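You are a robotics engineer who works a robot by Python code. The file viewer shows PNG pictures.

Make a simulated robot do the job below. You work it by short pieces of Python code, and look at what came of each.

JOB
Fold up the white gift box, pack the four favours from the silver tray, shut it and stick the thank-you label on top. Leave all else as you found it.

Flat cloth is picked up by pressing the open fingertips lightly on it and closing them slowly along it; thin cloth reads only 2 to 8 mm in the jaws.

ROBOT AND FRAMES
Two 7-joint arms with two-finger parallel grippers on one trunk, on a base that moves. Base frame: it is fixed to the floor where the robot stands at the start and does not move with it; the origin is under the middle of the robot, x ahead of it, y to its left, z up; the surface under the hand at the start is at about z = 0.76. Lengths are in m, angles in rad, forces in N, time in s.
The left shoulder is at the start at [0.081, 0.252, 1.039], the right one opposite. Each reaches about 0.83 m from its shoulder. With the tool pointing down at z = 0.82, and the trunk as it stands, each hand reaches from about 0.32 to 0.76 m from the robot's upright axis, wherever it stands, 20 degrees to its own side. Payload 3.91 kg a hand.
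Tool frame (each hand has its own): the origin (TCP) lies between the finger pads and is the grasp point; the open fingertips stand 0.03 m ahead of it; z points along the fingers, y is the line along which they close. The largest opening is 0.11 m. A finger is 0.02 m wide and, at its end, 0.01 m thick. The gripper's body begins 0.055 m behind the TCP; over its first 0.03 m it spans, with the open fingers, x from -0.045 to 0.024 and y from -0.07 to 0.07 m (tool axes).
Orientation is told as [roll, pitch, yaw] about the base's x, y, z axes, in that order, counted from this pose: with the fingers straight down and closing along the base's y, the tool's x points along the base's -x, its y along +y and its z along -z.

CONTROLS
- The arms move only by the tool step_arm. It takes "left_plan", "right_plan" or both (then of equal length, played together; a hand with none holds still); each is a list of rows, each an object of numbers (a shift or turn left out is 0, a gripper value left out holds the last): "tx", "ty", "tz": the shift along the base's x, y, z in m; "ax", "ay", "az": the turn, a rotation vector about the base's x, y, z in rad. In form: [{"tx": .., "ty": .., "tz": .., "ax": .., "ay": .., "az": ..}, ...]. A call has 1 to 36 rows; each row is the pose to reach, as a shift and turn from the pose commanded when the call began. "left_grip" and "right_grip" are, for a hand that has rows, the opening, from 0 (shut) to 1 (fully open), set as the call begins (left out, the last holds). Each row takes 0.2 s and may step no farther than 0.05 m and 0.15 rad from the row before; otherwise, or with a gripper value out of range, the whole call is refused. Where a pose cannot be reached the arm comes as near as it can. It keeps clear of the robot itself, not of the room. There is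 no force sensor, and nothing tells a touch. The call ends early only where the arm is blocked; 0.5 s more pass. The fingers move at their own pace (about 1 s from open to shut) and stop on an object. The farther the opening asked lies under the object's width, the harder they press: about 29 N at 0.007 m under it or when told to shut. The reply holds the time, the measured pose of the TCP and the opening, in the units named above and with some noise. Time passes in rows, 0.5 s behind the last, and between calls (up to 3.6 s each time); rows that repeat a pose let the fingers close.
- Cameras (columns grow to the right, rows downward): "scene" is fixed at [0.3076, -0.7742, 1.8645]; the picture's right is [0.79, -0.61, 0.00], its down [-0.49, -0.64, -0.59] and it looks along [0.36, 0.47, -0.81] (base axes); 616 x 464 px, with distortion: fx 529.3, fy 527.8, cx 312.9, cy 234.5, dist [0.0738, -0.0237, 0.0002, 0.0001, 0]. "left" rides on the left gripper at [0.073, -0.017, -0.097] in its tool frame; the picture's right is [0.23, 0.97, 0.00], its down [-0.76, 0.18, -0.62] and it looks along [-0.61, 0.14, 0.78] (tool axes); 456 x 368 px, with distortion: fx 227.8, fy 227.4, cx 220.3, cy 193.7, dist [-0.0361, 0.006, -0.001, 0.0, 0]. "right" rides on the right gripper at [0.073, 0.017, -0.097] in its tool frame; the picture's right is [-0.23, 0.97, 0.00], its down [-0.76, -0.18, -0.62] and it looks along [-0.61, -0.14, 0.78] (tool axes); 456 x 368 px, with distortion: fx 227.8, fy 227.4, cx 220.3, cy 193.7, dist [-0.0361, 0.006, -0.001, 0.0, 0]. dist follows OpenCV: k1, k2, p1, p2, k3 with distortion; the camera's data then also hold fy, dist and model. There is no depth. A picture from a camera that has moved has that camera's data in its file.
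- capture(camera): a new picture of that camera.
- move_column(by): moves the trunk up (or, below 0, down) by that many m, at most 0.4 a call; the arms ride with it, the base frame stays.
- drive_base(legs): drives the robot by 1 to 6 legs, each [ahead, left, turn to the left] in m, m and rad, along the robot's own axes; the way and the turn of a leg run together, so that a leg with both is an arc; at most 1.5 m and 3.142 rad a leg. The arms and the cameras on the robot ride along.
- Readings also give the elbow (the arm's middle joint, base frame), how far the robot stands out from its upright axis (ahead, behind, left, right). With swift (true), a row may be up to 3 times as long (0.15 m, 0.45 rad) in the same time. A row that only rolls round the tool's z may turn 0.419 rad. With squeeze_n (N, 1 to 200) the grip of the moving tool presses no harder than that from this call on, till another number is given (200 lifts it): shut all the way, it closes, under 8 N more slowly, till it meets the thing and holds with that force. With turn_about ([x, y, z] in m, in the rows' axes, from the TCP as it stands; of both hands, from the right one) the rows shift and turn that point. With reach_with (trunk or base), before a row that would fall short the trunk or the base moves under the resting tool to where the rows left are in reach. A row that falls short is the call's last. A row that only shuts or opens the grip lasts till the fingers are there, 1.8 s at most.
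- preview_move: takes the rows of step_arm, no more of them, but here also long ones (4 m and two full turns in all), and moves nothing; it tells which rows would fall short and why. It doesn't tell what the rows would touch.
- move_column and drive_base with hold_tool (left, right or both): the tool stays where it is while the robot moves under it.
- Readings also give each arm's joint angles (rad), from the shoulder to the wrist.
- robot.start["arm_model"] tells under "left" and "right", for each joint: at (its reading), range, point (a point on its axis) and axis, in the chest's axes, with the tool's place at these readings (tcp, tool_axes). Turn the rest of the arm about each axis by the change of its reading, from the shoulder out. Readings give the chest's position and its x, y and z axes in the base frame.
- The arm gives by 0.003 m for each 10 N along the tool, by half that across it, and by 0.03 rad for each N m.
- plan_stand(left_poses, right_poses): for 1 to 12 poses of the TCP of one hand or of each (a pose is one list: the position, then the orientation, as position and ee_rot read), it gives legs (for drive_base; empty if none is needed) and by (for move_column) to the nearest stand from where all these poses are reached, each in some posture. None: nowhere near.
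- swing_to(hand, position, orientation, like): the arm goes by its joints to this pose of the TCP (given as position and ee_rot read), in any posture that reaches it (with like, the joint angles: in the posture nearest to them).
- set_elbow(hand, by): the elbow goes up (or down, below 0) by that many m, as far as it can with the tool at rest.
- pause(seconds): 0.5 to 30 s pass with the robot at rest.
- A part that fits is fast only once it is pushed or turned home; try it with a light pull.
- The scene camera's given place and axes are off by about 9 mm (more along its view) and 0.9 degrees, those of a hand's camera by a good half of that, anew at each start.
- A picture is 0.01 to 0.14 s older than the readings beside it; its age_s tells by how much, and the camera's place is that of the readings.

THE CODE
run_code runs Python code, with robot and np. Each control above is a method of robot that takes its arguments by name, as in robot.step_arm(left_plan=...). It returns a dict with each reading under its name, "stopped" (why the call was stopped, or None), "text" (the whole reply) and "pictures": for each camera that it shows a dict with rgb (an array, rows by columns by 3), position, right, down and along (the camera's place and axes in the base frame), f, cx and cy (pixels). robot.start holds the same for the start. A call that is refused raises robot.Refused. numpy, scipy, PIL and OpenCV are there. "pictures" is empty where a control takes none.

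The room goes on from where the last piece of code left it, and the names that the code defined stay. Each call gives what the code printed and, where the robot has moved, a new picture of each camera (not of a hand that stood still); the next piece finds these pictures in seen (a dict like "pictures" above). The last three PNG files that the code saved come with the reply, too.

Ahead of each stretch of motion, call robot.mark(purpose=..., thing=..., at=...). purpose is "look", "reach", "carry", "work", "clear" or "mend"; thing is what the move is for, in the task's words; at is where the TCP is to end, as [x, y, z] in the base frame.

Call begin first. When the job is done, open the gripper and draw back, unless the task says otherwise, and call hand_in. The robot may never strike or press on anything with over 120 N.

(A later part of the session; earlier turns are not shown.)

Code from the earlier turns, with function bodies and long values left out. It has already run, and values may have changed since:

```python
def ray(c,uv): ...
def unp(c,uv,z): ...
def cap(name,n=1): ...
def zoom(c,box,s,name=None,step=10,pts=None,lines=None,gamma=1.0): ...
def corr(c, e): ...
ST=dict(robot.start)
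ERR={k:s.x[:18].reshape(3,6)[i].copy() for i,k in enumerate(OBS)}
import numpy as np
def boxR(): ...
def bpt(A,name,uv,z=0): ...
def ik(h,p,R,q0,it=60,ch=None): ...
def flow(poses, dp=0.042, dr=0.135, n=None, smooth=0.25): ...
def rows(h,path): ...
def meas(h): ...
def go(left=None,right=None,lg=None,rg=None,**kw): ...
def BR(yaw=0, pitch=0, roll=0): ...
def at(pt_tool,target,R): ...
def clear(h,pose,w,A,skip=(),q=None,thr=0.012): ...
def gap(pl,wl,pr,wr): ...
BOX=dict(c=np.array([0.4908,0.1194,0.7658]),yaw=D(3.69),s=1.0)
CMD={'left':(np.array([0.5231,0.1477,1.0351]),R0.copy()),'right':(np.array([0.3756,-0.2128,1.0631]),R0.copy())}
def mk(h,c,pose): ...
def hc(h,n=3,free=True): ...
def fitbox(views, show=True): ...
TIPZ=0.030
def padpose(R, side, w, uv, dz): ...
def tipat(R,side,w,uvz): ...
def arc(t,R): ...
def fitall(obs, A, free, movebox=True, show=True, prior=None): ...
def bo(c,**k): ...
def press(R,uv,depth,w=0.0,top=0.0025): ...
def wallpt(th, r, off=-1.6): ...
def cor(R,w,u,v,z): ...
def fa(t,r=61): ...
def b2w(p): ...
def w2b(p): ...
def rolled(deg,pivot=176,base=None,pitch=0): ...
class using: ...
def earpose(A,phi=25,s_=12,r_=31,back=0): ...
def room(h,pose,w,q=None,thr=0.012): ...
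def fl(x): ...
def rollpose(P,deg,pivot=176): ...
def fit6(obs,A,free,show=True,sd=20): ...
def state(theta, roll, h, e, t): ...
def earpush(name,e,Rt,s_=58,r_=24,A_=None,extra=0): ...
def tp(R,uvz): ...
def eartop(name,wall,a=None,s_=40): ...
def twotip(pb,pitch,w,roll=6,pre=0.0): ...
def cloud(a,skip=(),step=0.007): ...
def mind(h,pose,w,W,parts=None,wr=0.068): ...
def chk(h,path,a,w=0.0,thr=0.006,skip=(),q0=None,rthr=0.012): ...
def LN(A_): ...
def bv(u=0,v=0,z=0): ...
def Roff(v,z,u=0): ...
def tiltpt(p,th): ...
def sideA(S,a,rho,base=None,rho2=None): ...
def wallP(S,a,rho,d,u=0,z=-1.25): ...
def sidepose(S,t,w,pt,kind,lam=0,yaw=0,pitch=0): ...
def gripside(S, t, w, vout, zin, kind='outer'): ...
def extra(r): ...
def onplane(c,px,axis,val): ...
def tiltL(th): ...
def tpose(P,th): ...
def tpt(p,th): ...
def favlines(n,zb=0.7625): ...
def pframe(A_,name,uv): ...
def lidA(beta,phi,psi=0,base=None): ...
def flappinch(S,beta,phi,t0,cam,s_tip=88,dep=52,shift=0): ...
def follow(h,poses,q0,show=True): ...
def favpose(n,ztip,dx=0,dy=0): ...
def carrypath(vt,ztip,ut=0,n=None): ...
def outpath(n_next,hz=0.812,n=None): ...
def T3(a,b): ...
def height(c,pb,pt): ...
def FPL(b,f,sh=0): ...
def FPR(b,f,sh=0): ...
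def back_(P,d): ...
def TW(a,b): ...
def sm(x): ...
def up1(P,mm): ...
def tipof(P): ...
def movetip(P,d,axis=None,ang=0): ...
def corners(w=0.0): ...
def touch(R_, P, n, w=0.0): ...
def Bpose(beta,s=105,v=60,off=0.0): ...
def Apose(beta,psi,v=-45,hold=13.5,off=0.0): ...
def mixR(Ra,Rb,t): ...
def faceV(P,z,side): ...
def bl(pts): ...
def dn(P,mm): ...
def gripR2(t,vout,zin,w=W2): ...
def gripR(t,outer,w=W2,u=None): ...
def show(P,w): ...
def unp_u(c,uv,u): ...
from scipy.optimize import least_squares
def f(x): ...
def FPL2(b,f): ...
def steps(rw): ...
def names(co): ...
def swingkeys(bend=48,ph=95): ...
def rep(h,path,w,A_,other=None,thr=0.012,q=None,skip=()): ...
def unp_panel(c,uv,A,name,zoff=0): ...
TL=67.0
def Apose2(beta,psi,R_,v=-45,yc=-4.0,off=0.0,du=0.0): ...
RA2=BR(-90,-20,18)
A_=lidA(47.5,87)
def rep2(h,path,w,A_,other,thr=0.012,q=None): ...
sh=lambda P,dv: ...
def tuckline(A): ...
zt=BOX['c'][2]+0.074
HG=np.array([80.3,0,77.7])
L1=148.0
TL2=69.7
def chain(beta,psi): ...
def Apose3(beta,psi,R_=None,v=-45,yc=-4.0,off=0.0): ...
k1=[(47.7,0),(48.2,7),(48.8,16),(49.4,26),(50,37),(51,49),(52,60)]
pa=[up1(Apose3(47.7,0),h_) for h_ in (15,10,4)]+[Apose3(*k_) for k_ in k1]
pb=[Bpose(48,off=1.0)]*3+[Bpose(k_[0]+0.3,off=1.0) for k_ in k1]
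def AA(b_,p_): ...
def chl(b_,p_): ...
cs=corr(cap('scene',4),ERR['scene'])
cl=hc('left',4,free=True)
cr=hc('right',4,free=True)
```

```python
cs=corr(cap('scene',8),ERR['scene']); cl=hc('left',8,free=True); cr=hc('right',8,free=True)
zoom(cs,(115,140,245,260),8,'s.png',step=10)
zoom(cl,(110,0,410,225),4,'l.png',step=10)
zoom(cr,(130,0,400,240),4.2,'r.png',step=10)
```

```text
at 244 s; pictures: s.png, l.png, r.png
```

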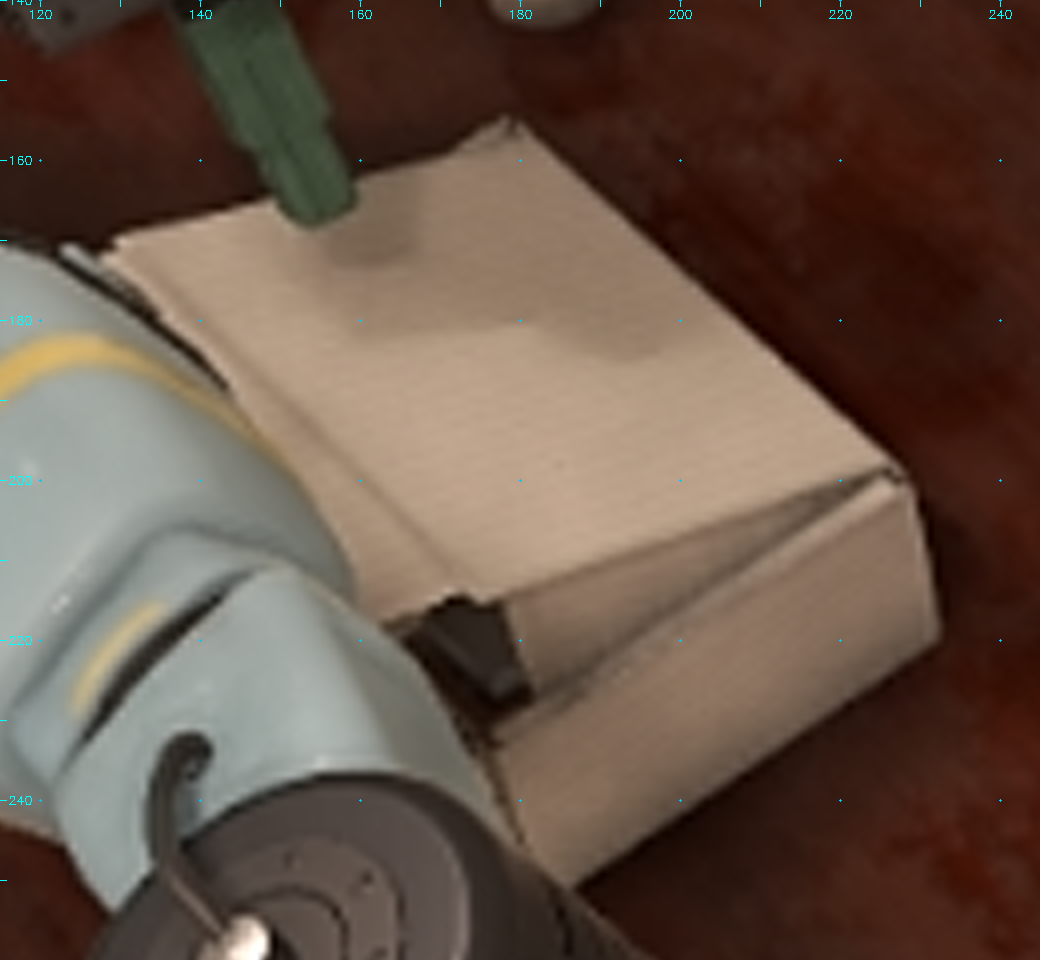

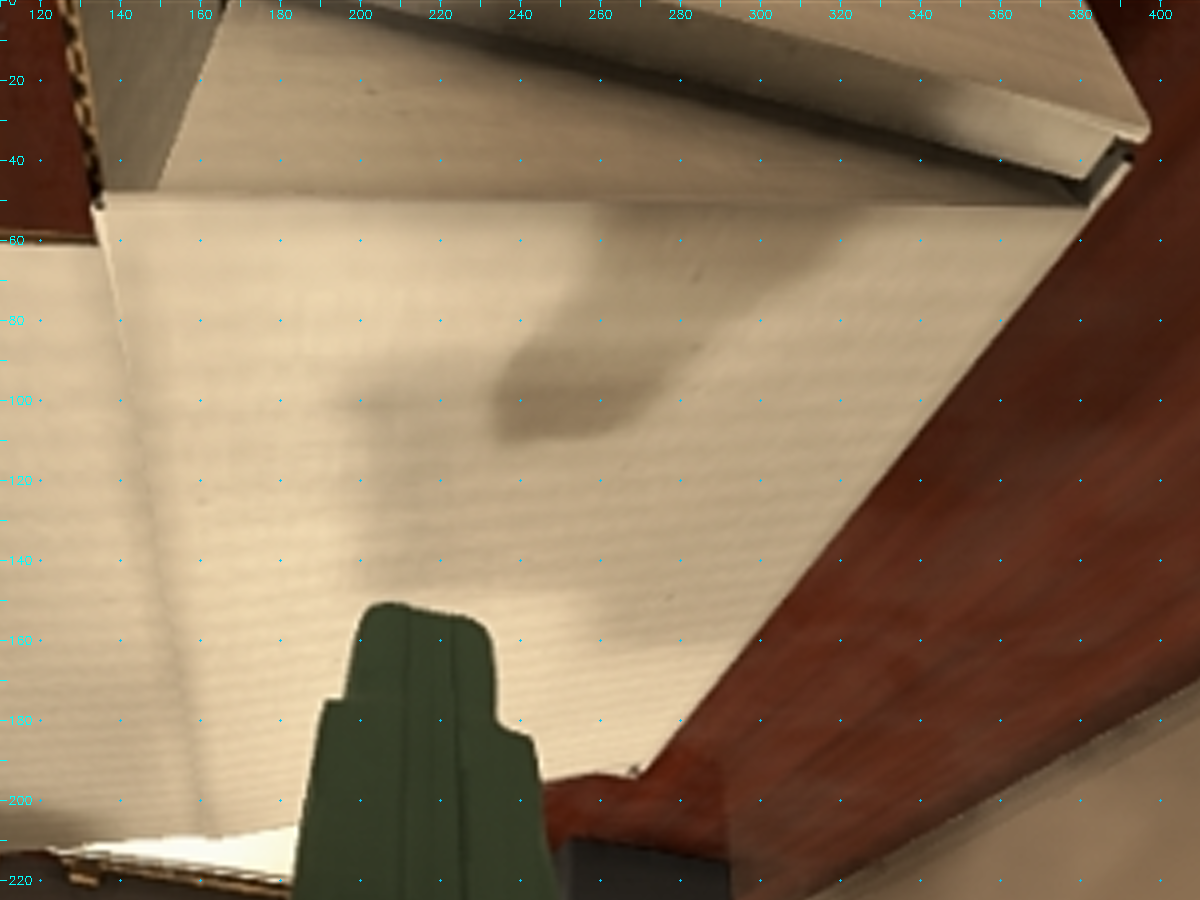

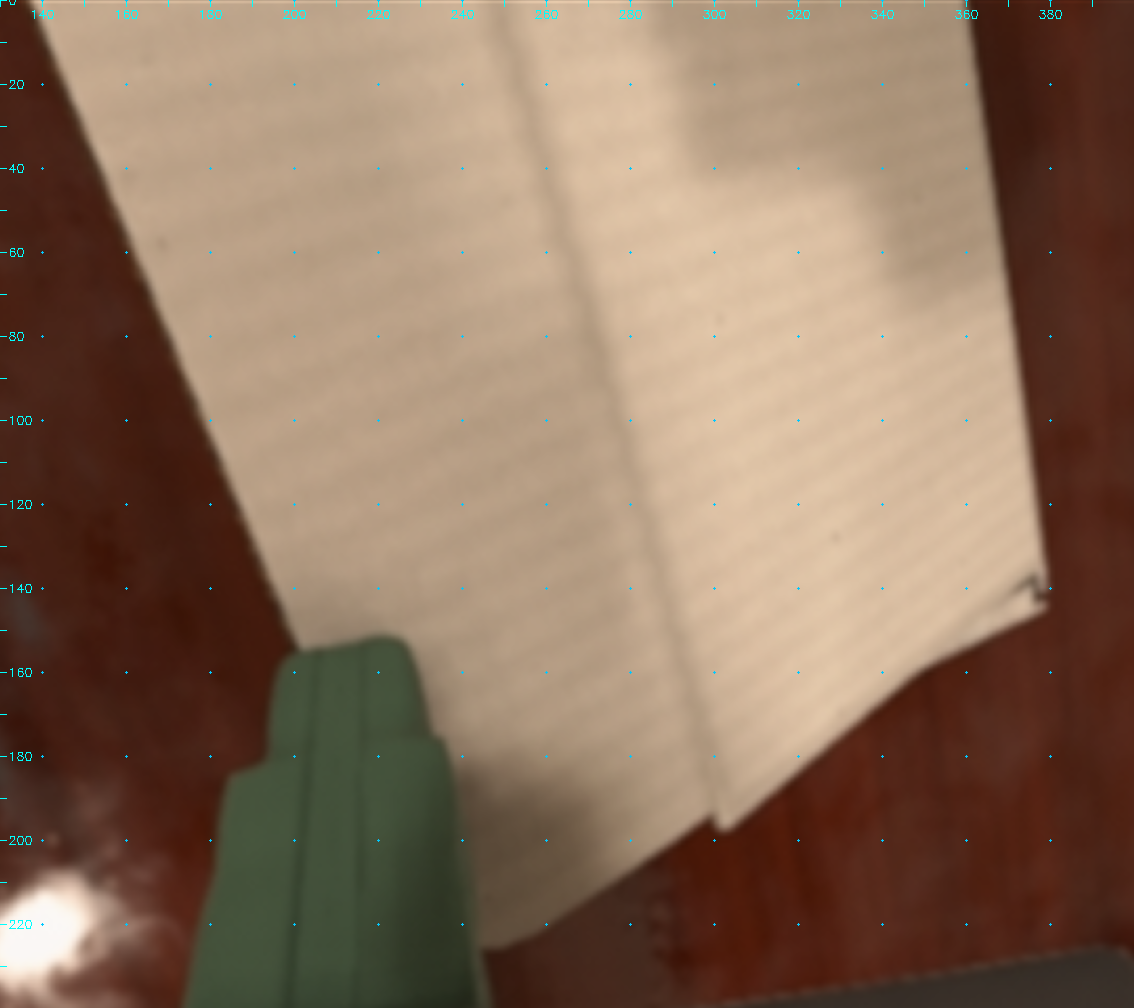

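```python
V_=np.array([0,1.,0])
def feat(name,b_,p_):
    cre,edg,d=chain(b_,p_); bl_=np.radians(b_); nl=np.array([np.cos(bl_),0,np.sin(bl_)]); nt=np.array([d[2],0,-d[0]])
    nm=(nl+nt); nm/=np.linalg.norm(nm)
    F_={'cLb':[np.array([78,108.5,76.])],'cRb':[np.array([78,-108.5,76.])],'bRb':[np.array([78,-109,-1.])],
        'cLf':[np.array([-78,108.5,76.])],'cRf':[np.array([-78,-108.5,76.])],'bRf':[np.array([-78,-109,-1.])],'bLf':[np.array([-78,109,-1.])],
        'back':[HG+np.array([.8,-96,.5]),HG+np.array([.8,96,.5])],
        'crease':[cre+1.3*nm-90*V_,cre+1.3*nm+90*V_],
        'edge':[edg-70*V_,edg+70*V_],'edgeo':[edg+1.3*nt-70*V_,edg+1.3*nt+70*V_],
        'lidL':[HG+97.5*V_+nl*.9,cre+97.5*V_+nl*.9],'lidR':[HG-97.5*V_+nl*.9,cre-97.5*V_+nl*.9],
        'tuckL':[cre+92*V_,edg+92*V_],'tuckR':[cre-92*V_,edg-92*V_],
        'front':[np.array([-78.6,-100,74.]),np.array([-78.6,100,74.])],
        'ridgeLo':[np.array([-70,108.5,76.]),np.array([70,108.5,76.])],'ridgeLi':[np.array([-70,100,76.]),np.array([70,100,76.])],
        'ridgeRo':[np.array([-70,-108.5,76.]),np.array([70,-108.5,76.])],
        'botR':[np.array([-70,-109,-1.]),np.array([70,-109,-1.])],'botL':[np.array([-70,109,-1.]),np.array([70,109,-1.])],'botF':[np.array([-77.5,-100,-1.]),np.array([-77.5,100,-1.])]}
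    return F_[name]
def fit2(ob,b0,p0,move=True,fixpsi=False):
    c0=BOX['c'].copy(); y0=BOX['yaw']
    def setb(x):
        BOX['c']=c0+np.array([x[0],x[1],0])*1e-3; BOX['yaw']=y0+np.radians(x[2])
    def res(x):
        setb(x); o=[]
        for c_,name,uv in ob:
            F_=[b2w(p) for p in feat(name,x[3],x[4])]
            d=ray(c_,uv); d=np.array(d[-1] if isinstance(d,tuple) else d); d=d/np.linalg.norm(d); p0_=np.array(c_['position'])
            wgt=0.5 if np.linalg.norm(F_[0]-p0_)>0.8 else 1.0
            if len(F_)==1:
                e=np.cross(F_[0]-p0_,d)*1e3; o+=list(e*wgt)
            else:
                n_=np.cross(F_[1]-F_[0],d); n_/=np.linalg.norm(n_); o.append(np.dot(F_[0]-p0_,n_)*1e3*wgt)
        pr_=0.01 if move else 100
        o+=[x[0]*pr_,x[1]*pr_,x[2]*pr_,(x[3]-b0)*0.001,(x[4]-p0)*(100 if fixpsi else 0.001)]
        return np.array(o)
    s_=least_squares(res,[0,0,0,b0,p0]); rr=res(s_.x)
    print('box',np.round(BOX['c'],4),'yaw %.2f'%np.degrees(BOX['yaw']),'d',np.round(s_.x[:3],1),'beta %.1f psi %.1f'%tuple(s_.x[3:])); print(np.round(rr[:-5],1))
    return s_.x[3],s_.x[4]
def FL(b_,p_):
    out=[]
    for n_ in ['back','crease','edge','lidL','lidR','tuckL','tuckR','front','ridgeLo','ridgeLi','ridgeRo','botR','botL','botF']:
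        a,b=feat(n_,b_,p_); out.append(np.array([b2w(a+(b-a)*t) for t in (0,0.25,0.5,0.75,1,0.75,0.5,0.25)]))
    return out
ob=[(cs,'cRb',(228.6,200.5)),(cs,'bRb',(232.4,219.8)),(cs,'cLb',(178.7,154.6)),(cs,'botR',(190,249.3)),(cs,'back',(200,173.3)),(cs,'lidL',(140,167)),(cs,'lidR',(190,211)),(cs,'crease',(152,193)),
    (cl,'cLb',(397,33.5)),(cl,'back',(340,103)),(cl,'back',(290,169.5)),(cl,'lidL',(180,49)),(cl,'lidL',(340,50.5)),(cl,'crease',(146,110)),(cl,'crease',(159,190)),(cl,'front',(128,10)),(cl,'front',(133.5,40)),
    (cl,'ridgeLo',(300,7.5)),(cl,'ridgeLo',(370,27)),(cl,'ridgeLi',(300,25)),(cl,'ridgeLi',(360,40)),
    (cr,'cRb',(379,144.5)),(cr,'back',(361.5,5)),(cr,'back',(376,115)),(cr,'crease',(251.5,10)),(cr,'crease',(277,105)),(cr,'crease',(296,180)),(cr,'edgeo',(141.5,8)),(cr,'edgeo',(171,82)),(cr,'edgeo',(197,143)),(cr,'lidR',(322,182))]
BOX_48={k:(v.copy() if hasattr(v,'copy') else v) for k,v in BOX.items()}
bN,pN=fit2(ob,72,0)
zoom(cs,(115,140,245,260),8,'s.png',lines=FL(bN,pN))
zoom(cl,(0,0,456,368),2.5,'l.png',lines=FL(bN,pN))
zoom(cr,(0,0,456,368),2.5,'r.png',lines=FL(bN,pN))
print('edge',chain(bN,pN)[1],'R tip',show(CMD['right'],0)[0],'L tip',show(CMD['left'],0)[0])
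e_=b2w(chain(bN,pN)[1]+np.array([0,-45,1.3])); print('edge in R tool',np.round(CMD['right'][1].T@(e_-CMD['right'][0])*1e3,1))
```

```text
box [0.5645 0.1285 0.7619] yaw 6.20 d [24.1  7.8  2.7] beta 71.5 psi 7.1
[ 1.2 -1.2 -0.5  0.7 -1.  -0.5  0.9 -1.2 -0.9  0.5  0.6  1.  -0.  -0.1
  0.  -2.4  0.7 -2.5 -0.3 -0.7  0.5  0.5  0.5 -0.6 -0.2  0.3  0.7  0.1
 -0.1  0.2 -1.   0.6 -1.5 -2.   0.5 -0.2 -1.1  0.1 -0.3  0.2 -0.2]
edge [-128.32282278    0.          138.63403686] R tip [-123.9  -35.1  148.9] L tip [-13.8  45.5 147.7]
edge in R tool [-12.4  -5.7  33.8]
at 244 s; pictures: s.png, l.png, r.png
```

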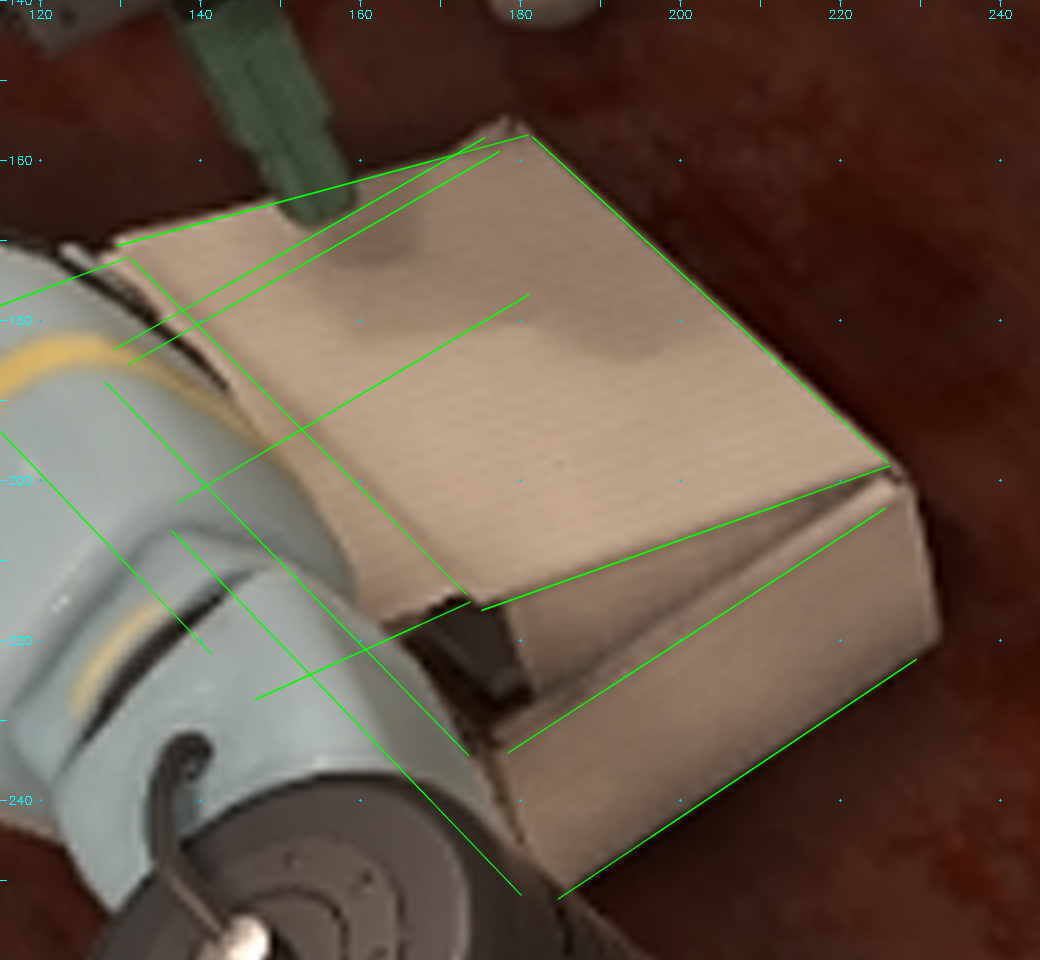

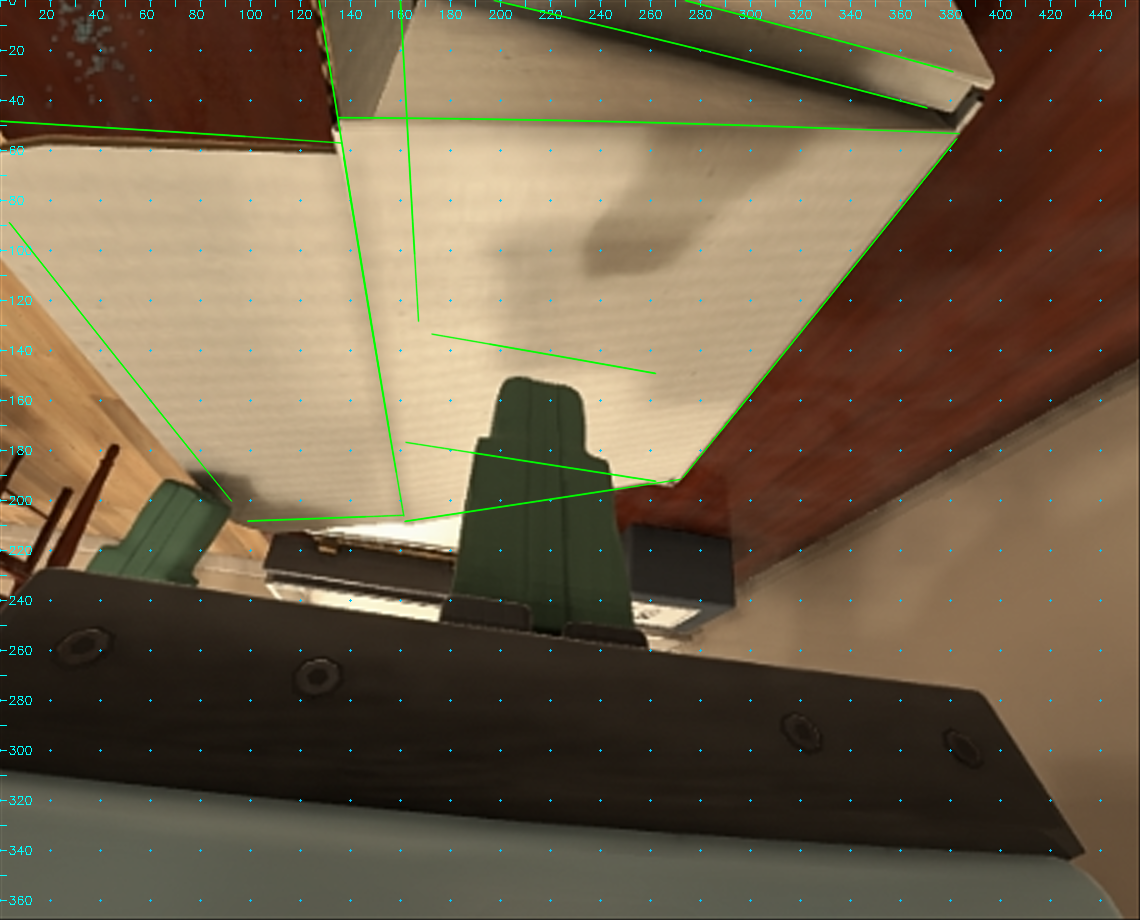

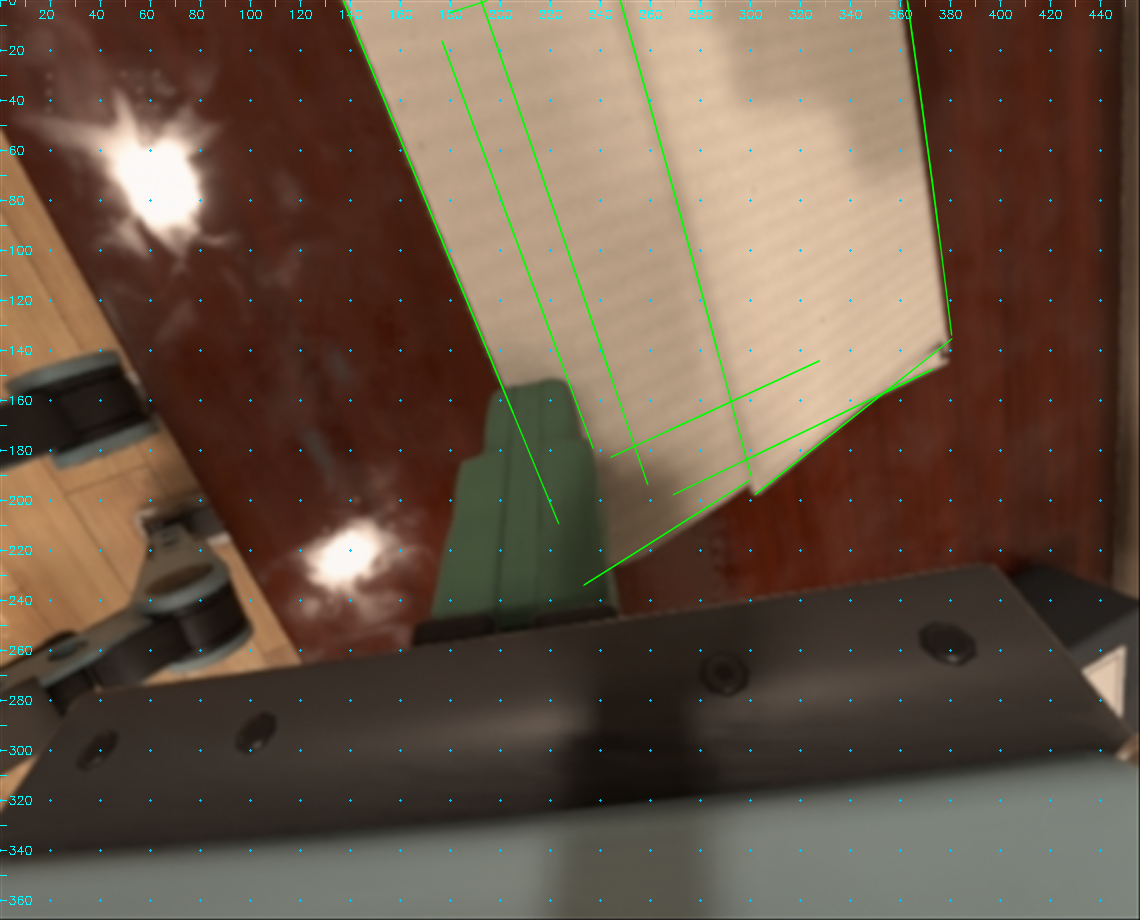

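```python
RB=BR(-90,0,-25)
def Hpose(u=15,dz=0.0,xc=-3.5,dv=0.0):
    return at(np.array([xc,0,TIPZ*1e3])*1e-3,b2w(np.array([u,108.5+dv,76.3+dz])),RB)
AN=lidA(71.5,88,5)
PL0=CMD['left']
pH=flow([PL0,tp(RB,(-5,95,140)),Hpose(12,32,dv=8),Hpose(15,6,dv=1)],n=7,smooth=0.15)+[Hpose(15,0),Hpose(15,-4.0,dv=-0.8)]
q=np.array(ST['left_joint angles'])
for P in pH:
    q,e=ik('left',P[0],P[1],q)
    print(show(P,0)[0],gap(P,0,CMD['right'],0),'%.4f'%e,[(a,b,float(c)) for a,b,c in clear('left',P,0.0,AN,q=q,thr=0.012)])
for b_ in (90,80,70,59): print(b_,[(a,b,float(c)) for a,b,c in clear('left',pH[-2],0.0,lidA(b_,88,80),thr=0.015) if a in('lid','dL','tuck')])
from scipy.optimize import brentq
FC=np.array([-79.9,0,74.5])
def fulc(psi,gapmm=0.0):
    def g(b_):
        cre,edg,d=chain(b_,psi); nt=np.array([d[2],0,-d[0]]); return np.dot(cre-FC,nt)-1.3-gapmm
    return brentq(g,55,95)
for p_ in (5,10,20,30,40,50,58,64,70,76,82,88): 
    b_=fulc(p_); print(p_,round(b_,1),np.round(chain(b_,p_)[1][[0,2]],1))
```

```text
[-11.7  56.9 145.9] 68.6 0.0000 []
[ -8.   77.8 142.6] 85.2 0.0000 []
[ -3.   96.1 135.7] 103.5 0.0000 []
[  4.7 109.  121.1] 123.3 0.0000 []
[ 11.5 116.6 103.8] 140.6 0.0000 [('lid', 'f-', 11.7), ('dL', 'f-', 11.9)]
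[ 14.2 114.6  88. ] 149.3 0.0000 [('lid', 'f+', 9.4), ('lid', 'f-', 10.9), ('dL', 'f+', 8.9), ('dL', 'f-', 8.8)]
[ 15.  112.6  80.8] 150.2 0.0001 [('lid', 'f+', 10.7), ('eBL', 'f+', 10.8), ('dL', 'f+', 6.7), ('dL', 'f-', 6.7), ('oL', 'f+', 5.0), ('oL', 'f-', 5.0), ('rL', 'f+', 5.0), ('rL', 'f-', 5.0), ('iL', 'f+', 7.8), ('iL', 'f-', 7.8)]
[ 15.  111.6  74.8] 148.6 0.0000 [('eBL', 'f+', 5.3), ('eBL', 'f-', 9.1), ('dL', 'f+', 5.6), ('dL', 'f-', 5.5), ('oL', 'f+', 0.0), ('oL', 'f-', 0.0), ('rL', 'f+', 0.0), ('rL', 'f-', 0.0), ('iL', 'f+', 1.9), ('iL', 'f-', 1.9)]
[ 15.  110.8  70.8] 147.5 0.0000 [('eBL', 'f+', 2.6), ('eBL', 'f-', 5.4), ('dL', 'f+', 4.6), ('dL', 'f-', 4.5), ('oL', 'f+', 0.0), ('oL', 'f-', 0.0), ('rL', 'f+', 0.0), ('rL', 'f-', 0.0), ('iL', 'f+', 0.4), ('iL', 'f-', 0.4)]
90 [('lid', 'f+', 5.9), ('lid', 'f-', 5.9), ('dL', 'f+', 6.4), ('dL', 'f-', 6.4)]
80 [('lid', 'f+', 8.7), ('lid', 'f-', 9.6), ('dL', 'f+', 5.9), ('dL', 'f-', 5.8)]
70 [('lid', 'f+', 12.9), ('lid', 'f-', 14.6), ('dL', 'f+', 5.5), ('dL', 'f-', 5.4)]
59 [('dL', 'f+', 5.1), ('dL', 'f-', 4.9)]
5 90.3 [-137.1   70.5]
10 89.9 [-136.4   66. ]
20 89.1 [-133.6   57.3]
30 88.1 [-129.1   49.7]
40 87.0 [-123.2   43.5]
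50 85.5 [-116.1   39.5]
58 84.0 [-109.8   38.4]
64 82.4 [-104.9   39.1]
70 80.4 [-100.    41.6]
76 77.8 [-95.1  46.5]
82 74.2 [-90.2  54.3]
88 69.3 [-85.   65.6]
at 244 s; pictures: none, as the robot has not moved
```

```python
robot.mark(purpose='mend',thing='gift box: hold it down by its left wall',at=[float(x) for x in pH[-1][0]])
r=go(left=pH)
print(show(meas('left'),0)[0])
cs=corr(cap('scene',4),ERR['scene']); cl=hc('left',6,free=False); cr=hc('right',4,free=True)
zoom(cs,(115,140,245,260),8,'s.png',lines=FL(bN,pN))
zoom(cl,(0,0,456,368),2.5,'l.png',lines=FL(bN,pN))
```

```text
left t 246.1 pos [0.5646 0.2549 0.8661] err mm [-1.5  1.2  5.6] rot err deg [-0.5 -0.4 -0.1] w 0.0 q [2.395, 0.918, -1.946, 1.623, 2.065, -1.089, -0.922]
right t 246.1 pos [0.4337 0.0698 0.9382] err mm [-0.8 -0.6 -0.6] rot err deg [-0.  -0.1  0.2] w 0.0 q [2.512, 0.213, -1.712, 1.99, -1.686, 1.127, 0.278]
["left joints allow a turn about the tool's z of: [2.094, -4.189]"]
[ 13.8 111.9  76.5]
at 246 s; pictures: scene, left, s.png, l.png
```

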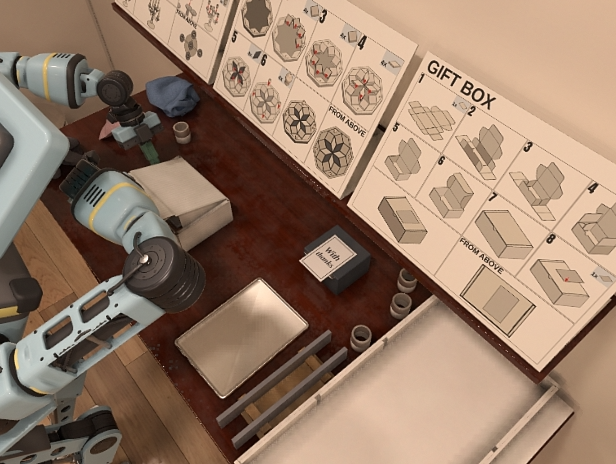

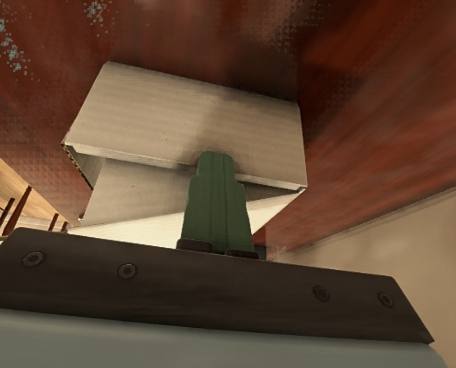

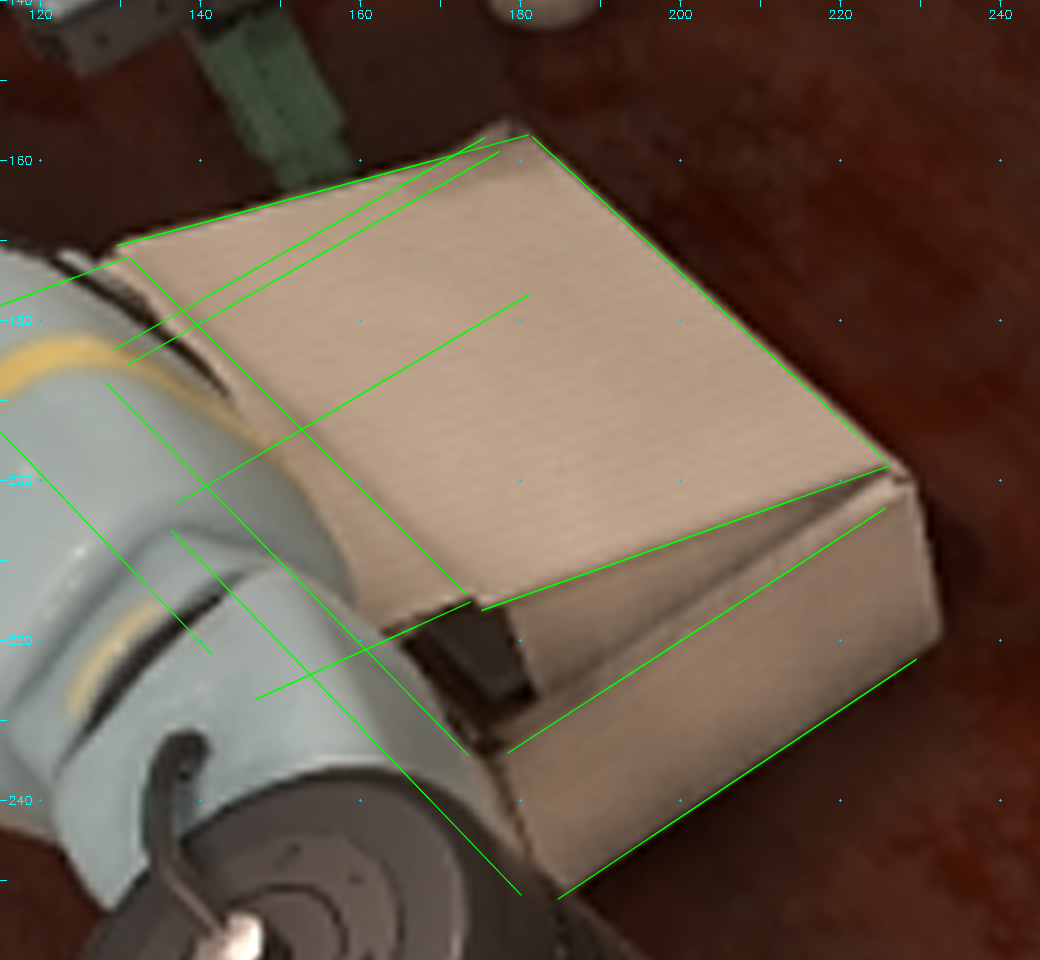

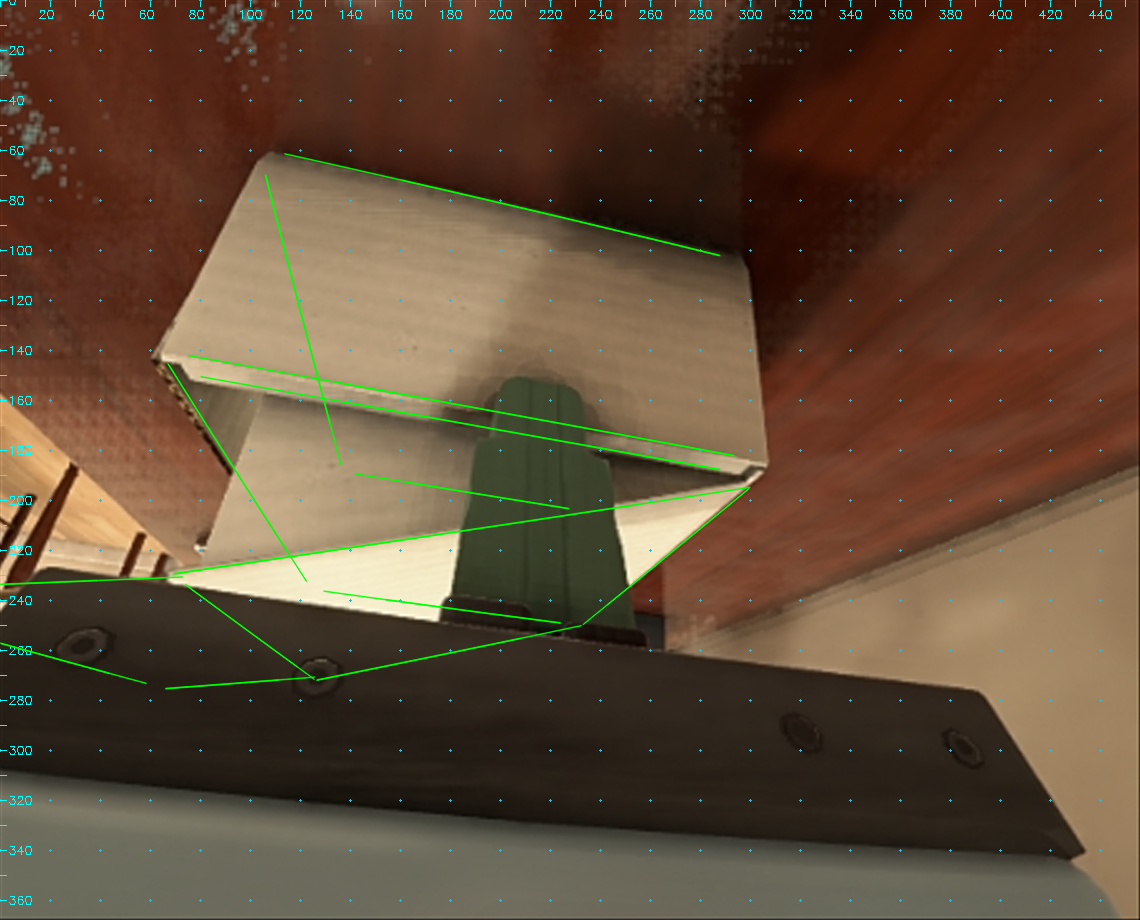

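```python
print(show(Apose3(71.5,4.5,yc=-6),0)[0],show(CMD['right'],0)[0])
k2=[(75,5,-6),(80,5,-6),(85,5,-6),(89.3,7,-6)]+[(fulc(p_),p_,y_) for p_,y_ in [(18,-6),(29,-7),(40,-8.5),(50,-10),(58,-10),(62,-10)]]
pa=[Apose3(b_,p_,yc=y_) for b_,p_,y_ in k2]
q=np.array(ST['right_joint angles'])
for (b_,p_,y_),P in zip(k2,pa):
    q,e=ik('right',P[0],P[1],q); Ak=lidA(b_,88,p_)
    print(round(b_,1),p_,show(P,0)[0],gap(CMD['left'],0,P,0),np.round(q,2),'%.4f'%e,[(a,b,float(c)) for a,b,c in clear('right',P,0.0,Ak,q=q,thr=0.015) if not(a=='tuck' and b[0]=='f')],room('right',P,0,q,0.03))
k3=[(79,70),(74,78),(68,85),(63,91),(60.5,97),(61,100),(63,101),(66,101),(69,99.5)]
pa3=[Apose3(b_,p_,yc=-10) for b_,p_ in k3]
for (b_,p_),P in zip(k3,pa3):
    q,e=ik('right',P[0],P[1],q); Ak=lidA(b_,88,p_)
    print(round(b_,1),p_,show(P,0)[0],np.round(chain(b_,p_)[1][[0,2]],1),'%.4f'%e,[(a,b,float(c)) for a,b,c in clear('right',P,0.0,Ak,q=q,thr=0.012) if not(a=='tuck' and b[0]=='f')])
print(steps(rows('right',pa+pa3)),robot.preview_move(right_plan=rows('right',pa+pa3))['text'][:200])
```

```text
[-121.4  -36.5  147.8] [-123.9  -35.1  148.9]
75 5 [-125.1  -36.5  134.4] 150.3 [ 2.49  0.21 -1.74  2.   -1.72  1.11  0.3 ] 0.0000 [] []
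80 5 [-128.8  -36.5  115.8] 141.8 [ 2.47  0.2  -1.77  2.02 -1.78  1.1   0.34] 0.0000 [] []
85 5 [-130.8  -36.5   96.9] 134.4 [ 2.44  0.2  -1.8   2.03 -1.83  1.08  0.37] 0.0000 [] []
89.3 7 [-131.1  -36.5   78.2] 128.0 [ 2.41  0.19 -1.83  2.03 -1.88  1.07  0.39] 0.0000 [] []
89.2 18 [-128.6  -36.5   65.2] 122.2 [ 2.38  0.18 -1.85  2.02 -1.92  1.05  0.4 ] 0.0000 [] []
88.2 29 [-123.9  -34.2   59. ] 115.6 [ 2.37  0.17 -1.86  2.   -1.93  1.04  0.39] 0.0000 [] []
87.0 40 [-117.9  -34.2   55.3] 110.5 [ 2.36  0.17 -1.87  1.98 -1.93  1.03  0.38] 0.0000 [] []
85.5 50 [-111.6  -34.2   54.1] 106.4 [ 2.36  0.17 -1.87  1.96 -1.92  1.03  0.36] 0.0001 [] []
84.0 58 [-107.   -34.2   54.3] 103.9 [ 2.36  0.17 -1.87  1.94 -1.91  1.02  0.34] 0.0000 [] []
83.0 62 [-104.6  -34.2   55.1] 103.0 [ 2.36  0.17 -1.87  1.93 -1.91  1.02  0.33] 0.0000 [('tuck', 'g+', 14.4)] []
79 70 [-100.1  -34.2   63.3] [-100.9   46.2] 0.0000 [('F', 'f+', 11.6)]
74 78 [-94.8 -34.2  74.5] [-94.7  57. ] 0.0000 [('F', 'f+', 6.3), ('tuck', 'g+', 11.5)]
68 85 [-89.  -34.2  88.7] [-88.6  71. ] 0.0000 [('F', 'f+', 11.4), ('tuck', 'g+', 11.1)]
63 91 [-82.9 -34.2 100.1] [-82.1  82.2] 0.0000 [('tuck', 'g+', 10.7)]
60.5 97 [-77.  -34.2 104.4] [-75.2  86.2] 0.0000 [('tuck', 'g+', 9.3)]
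61 100 [-74.8 -34.2 102.1] [-71.8  83.5] 0.0000 [('tuck', 'g+', 7.9)]
63 101 [-74.7 -34.2  96.7] [-70.8  77.9] 0.0001 [('tuck', 'g+', 6.7)]
66 101 [-75.5 -34.2  89. ] [-70.6  70. ] 0.0000 [('F', 'f+', 9.6), ('F', 'f-', 7.2), ('tuck', 'g+', 5.3)]
69 99.5 [-77.2 -34.2  81.5] [-71.8  62.4] 0.0000 [('F', 'f+', 2.6), ('F', 'f-', 1.1), ('tuck', 'g+', 4.6)]
(np.float64(0.0191), 0.0) every row is in reach
at 246 s; pictures: scene
```

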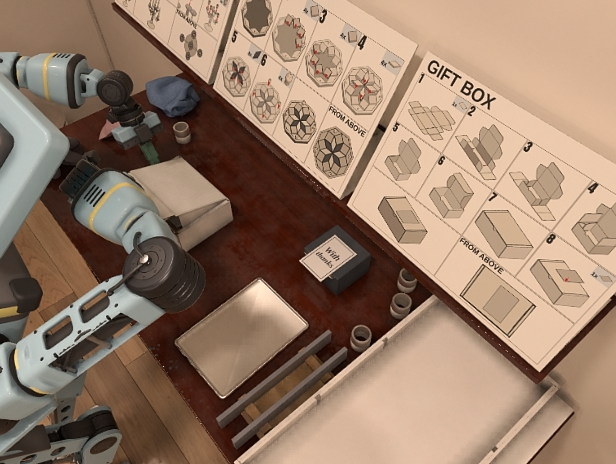

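```python
def fixv(P,v=-35.1):
    dv=v-w2b(tipof(P))[1]; return (P[0]+boxR()@np.array([0,dv*1e-3,0]),P[1])
k2=[(74.5,5,-3.7),(79.5,5,-3.8),(85,5,-4),(89.3,7,-4.3)]+[(fulc(p_),p_,y_) for p_,y_ in [(18,-5),(29,-6.8),(40,-8.5),(50,-10),(58,-10),(62,-10)]]
pa=[fixv(Apose3(b_,p_,yc=y_)) for b_,p_,y_ in k2]
robot.mark(purpose='work',thing='tuck flap of the lid',at=[float(x) for x in pa[-1][0]])
r=go(right=pa)
cs=corr(cap('scene',4),ERR['scene']); cl=hc('left',6,free=False); cr=hc('right',6,free=False)
bN,pN=k2[-1][:2]
zoom(cs,(115,140,245,270),8,'s.png',lines=FL(bN,pN))
zoom(cl,(0,40,320,260),3.6,'l.png',lines=FL(bN,pN))
zoom(cr,(0,0,456,368),2.5,'r.png',lines=FL(bN,pN))
```

```text
left t 248.3 pos [0.5659 0.254  0.8681] err mm [-0.2  0.3  7.6] rot err deg [-0.  -0.6  0.3] w 0.0 q [2.414, 0.916, -1.951, 1.627, 2.063, -1.093, -0.906]
right t 248.3 pos [0.4505 0.0728 0.8445] err mm [-3.3  0.2  0.2] rot err deg [0.2 0.  0.1] w 0.0 q [2.368, 0.176, -1.859, 1.951, -1.901, 1.028, 0.332]
["right joints allow a turn about the tool's z of: [3.491, -3.491]"]
at 248 s; pictures: scene, right, s.png, l.png, r.png
```

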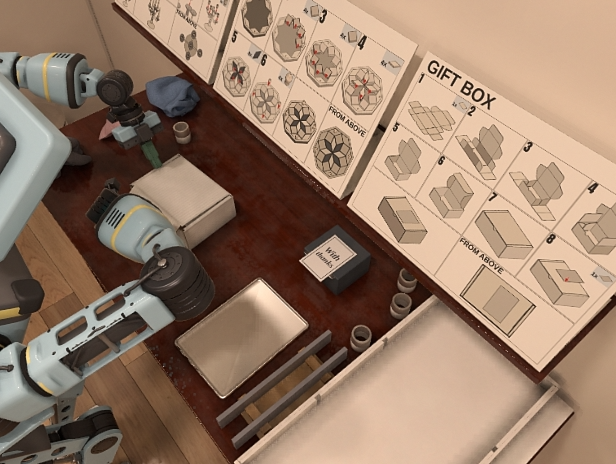

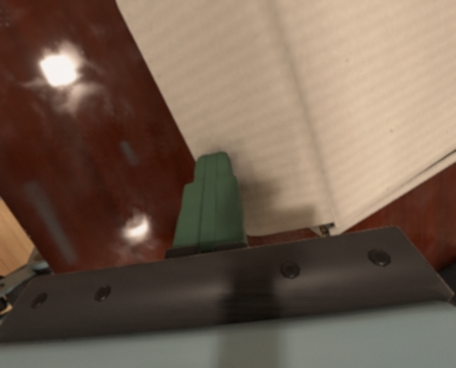

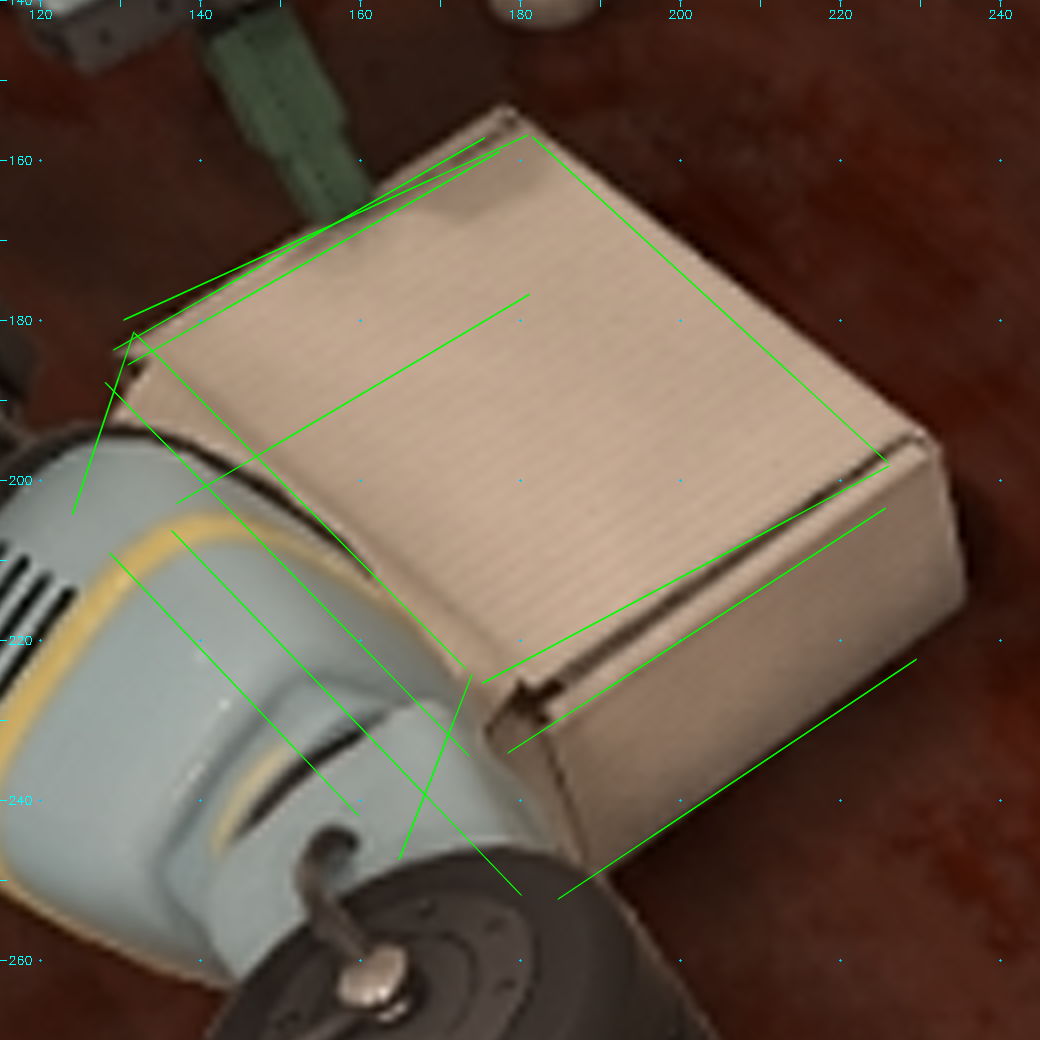

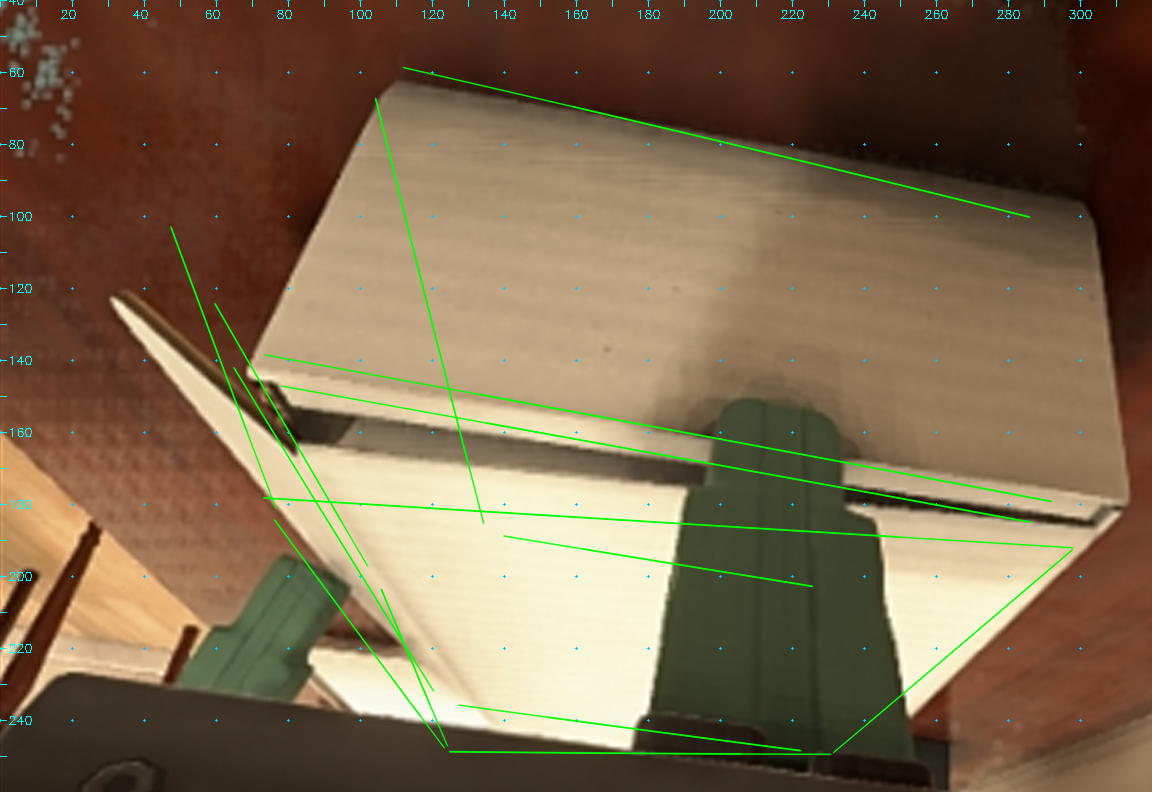

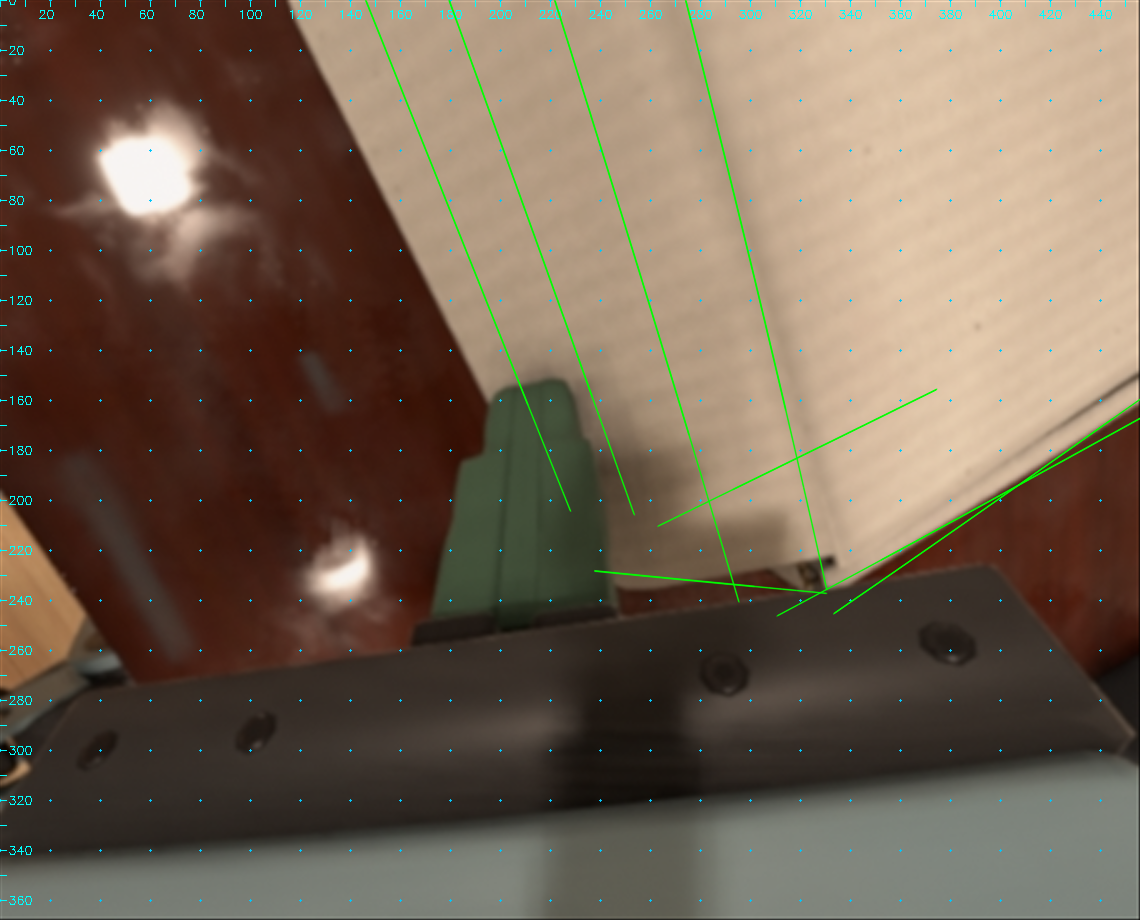

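```python
cs=corr(cap('scene',8),ERR['scene']); cl=hc('left',8,free=False); cr=hc('right',8,free=False)
zoom(cs,(115,140,245,260),8,'s.png',step=10)
zoom(cl,(20,50,320,250),4,'l.png',step=10)
zoom(cr,(100,0,456,260),3.3,'r.png',step=10)
```

```text
at 248 s; pictures: s.png, l.png, r.png
```

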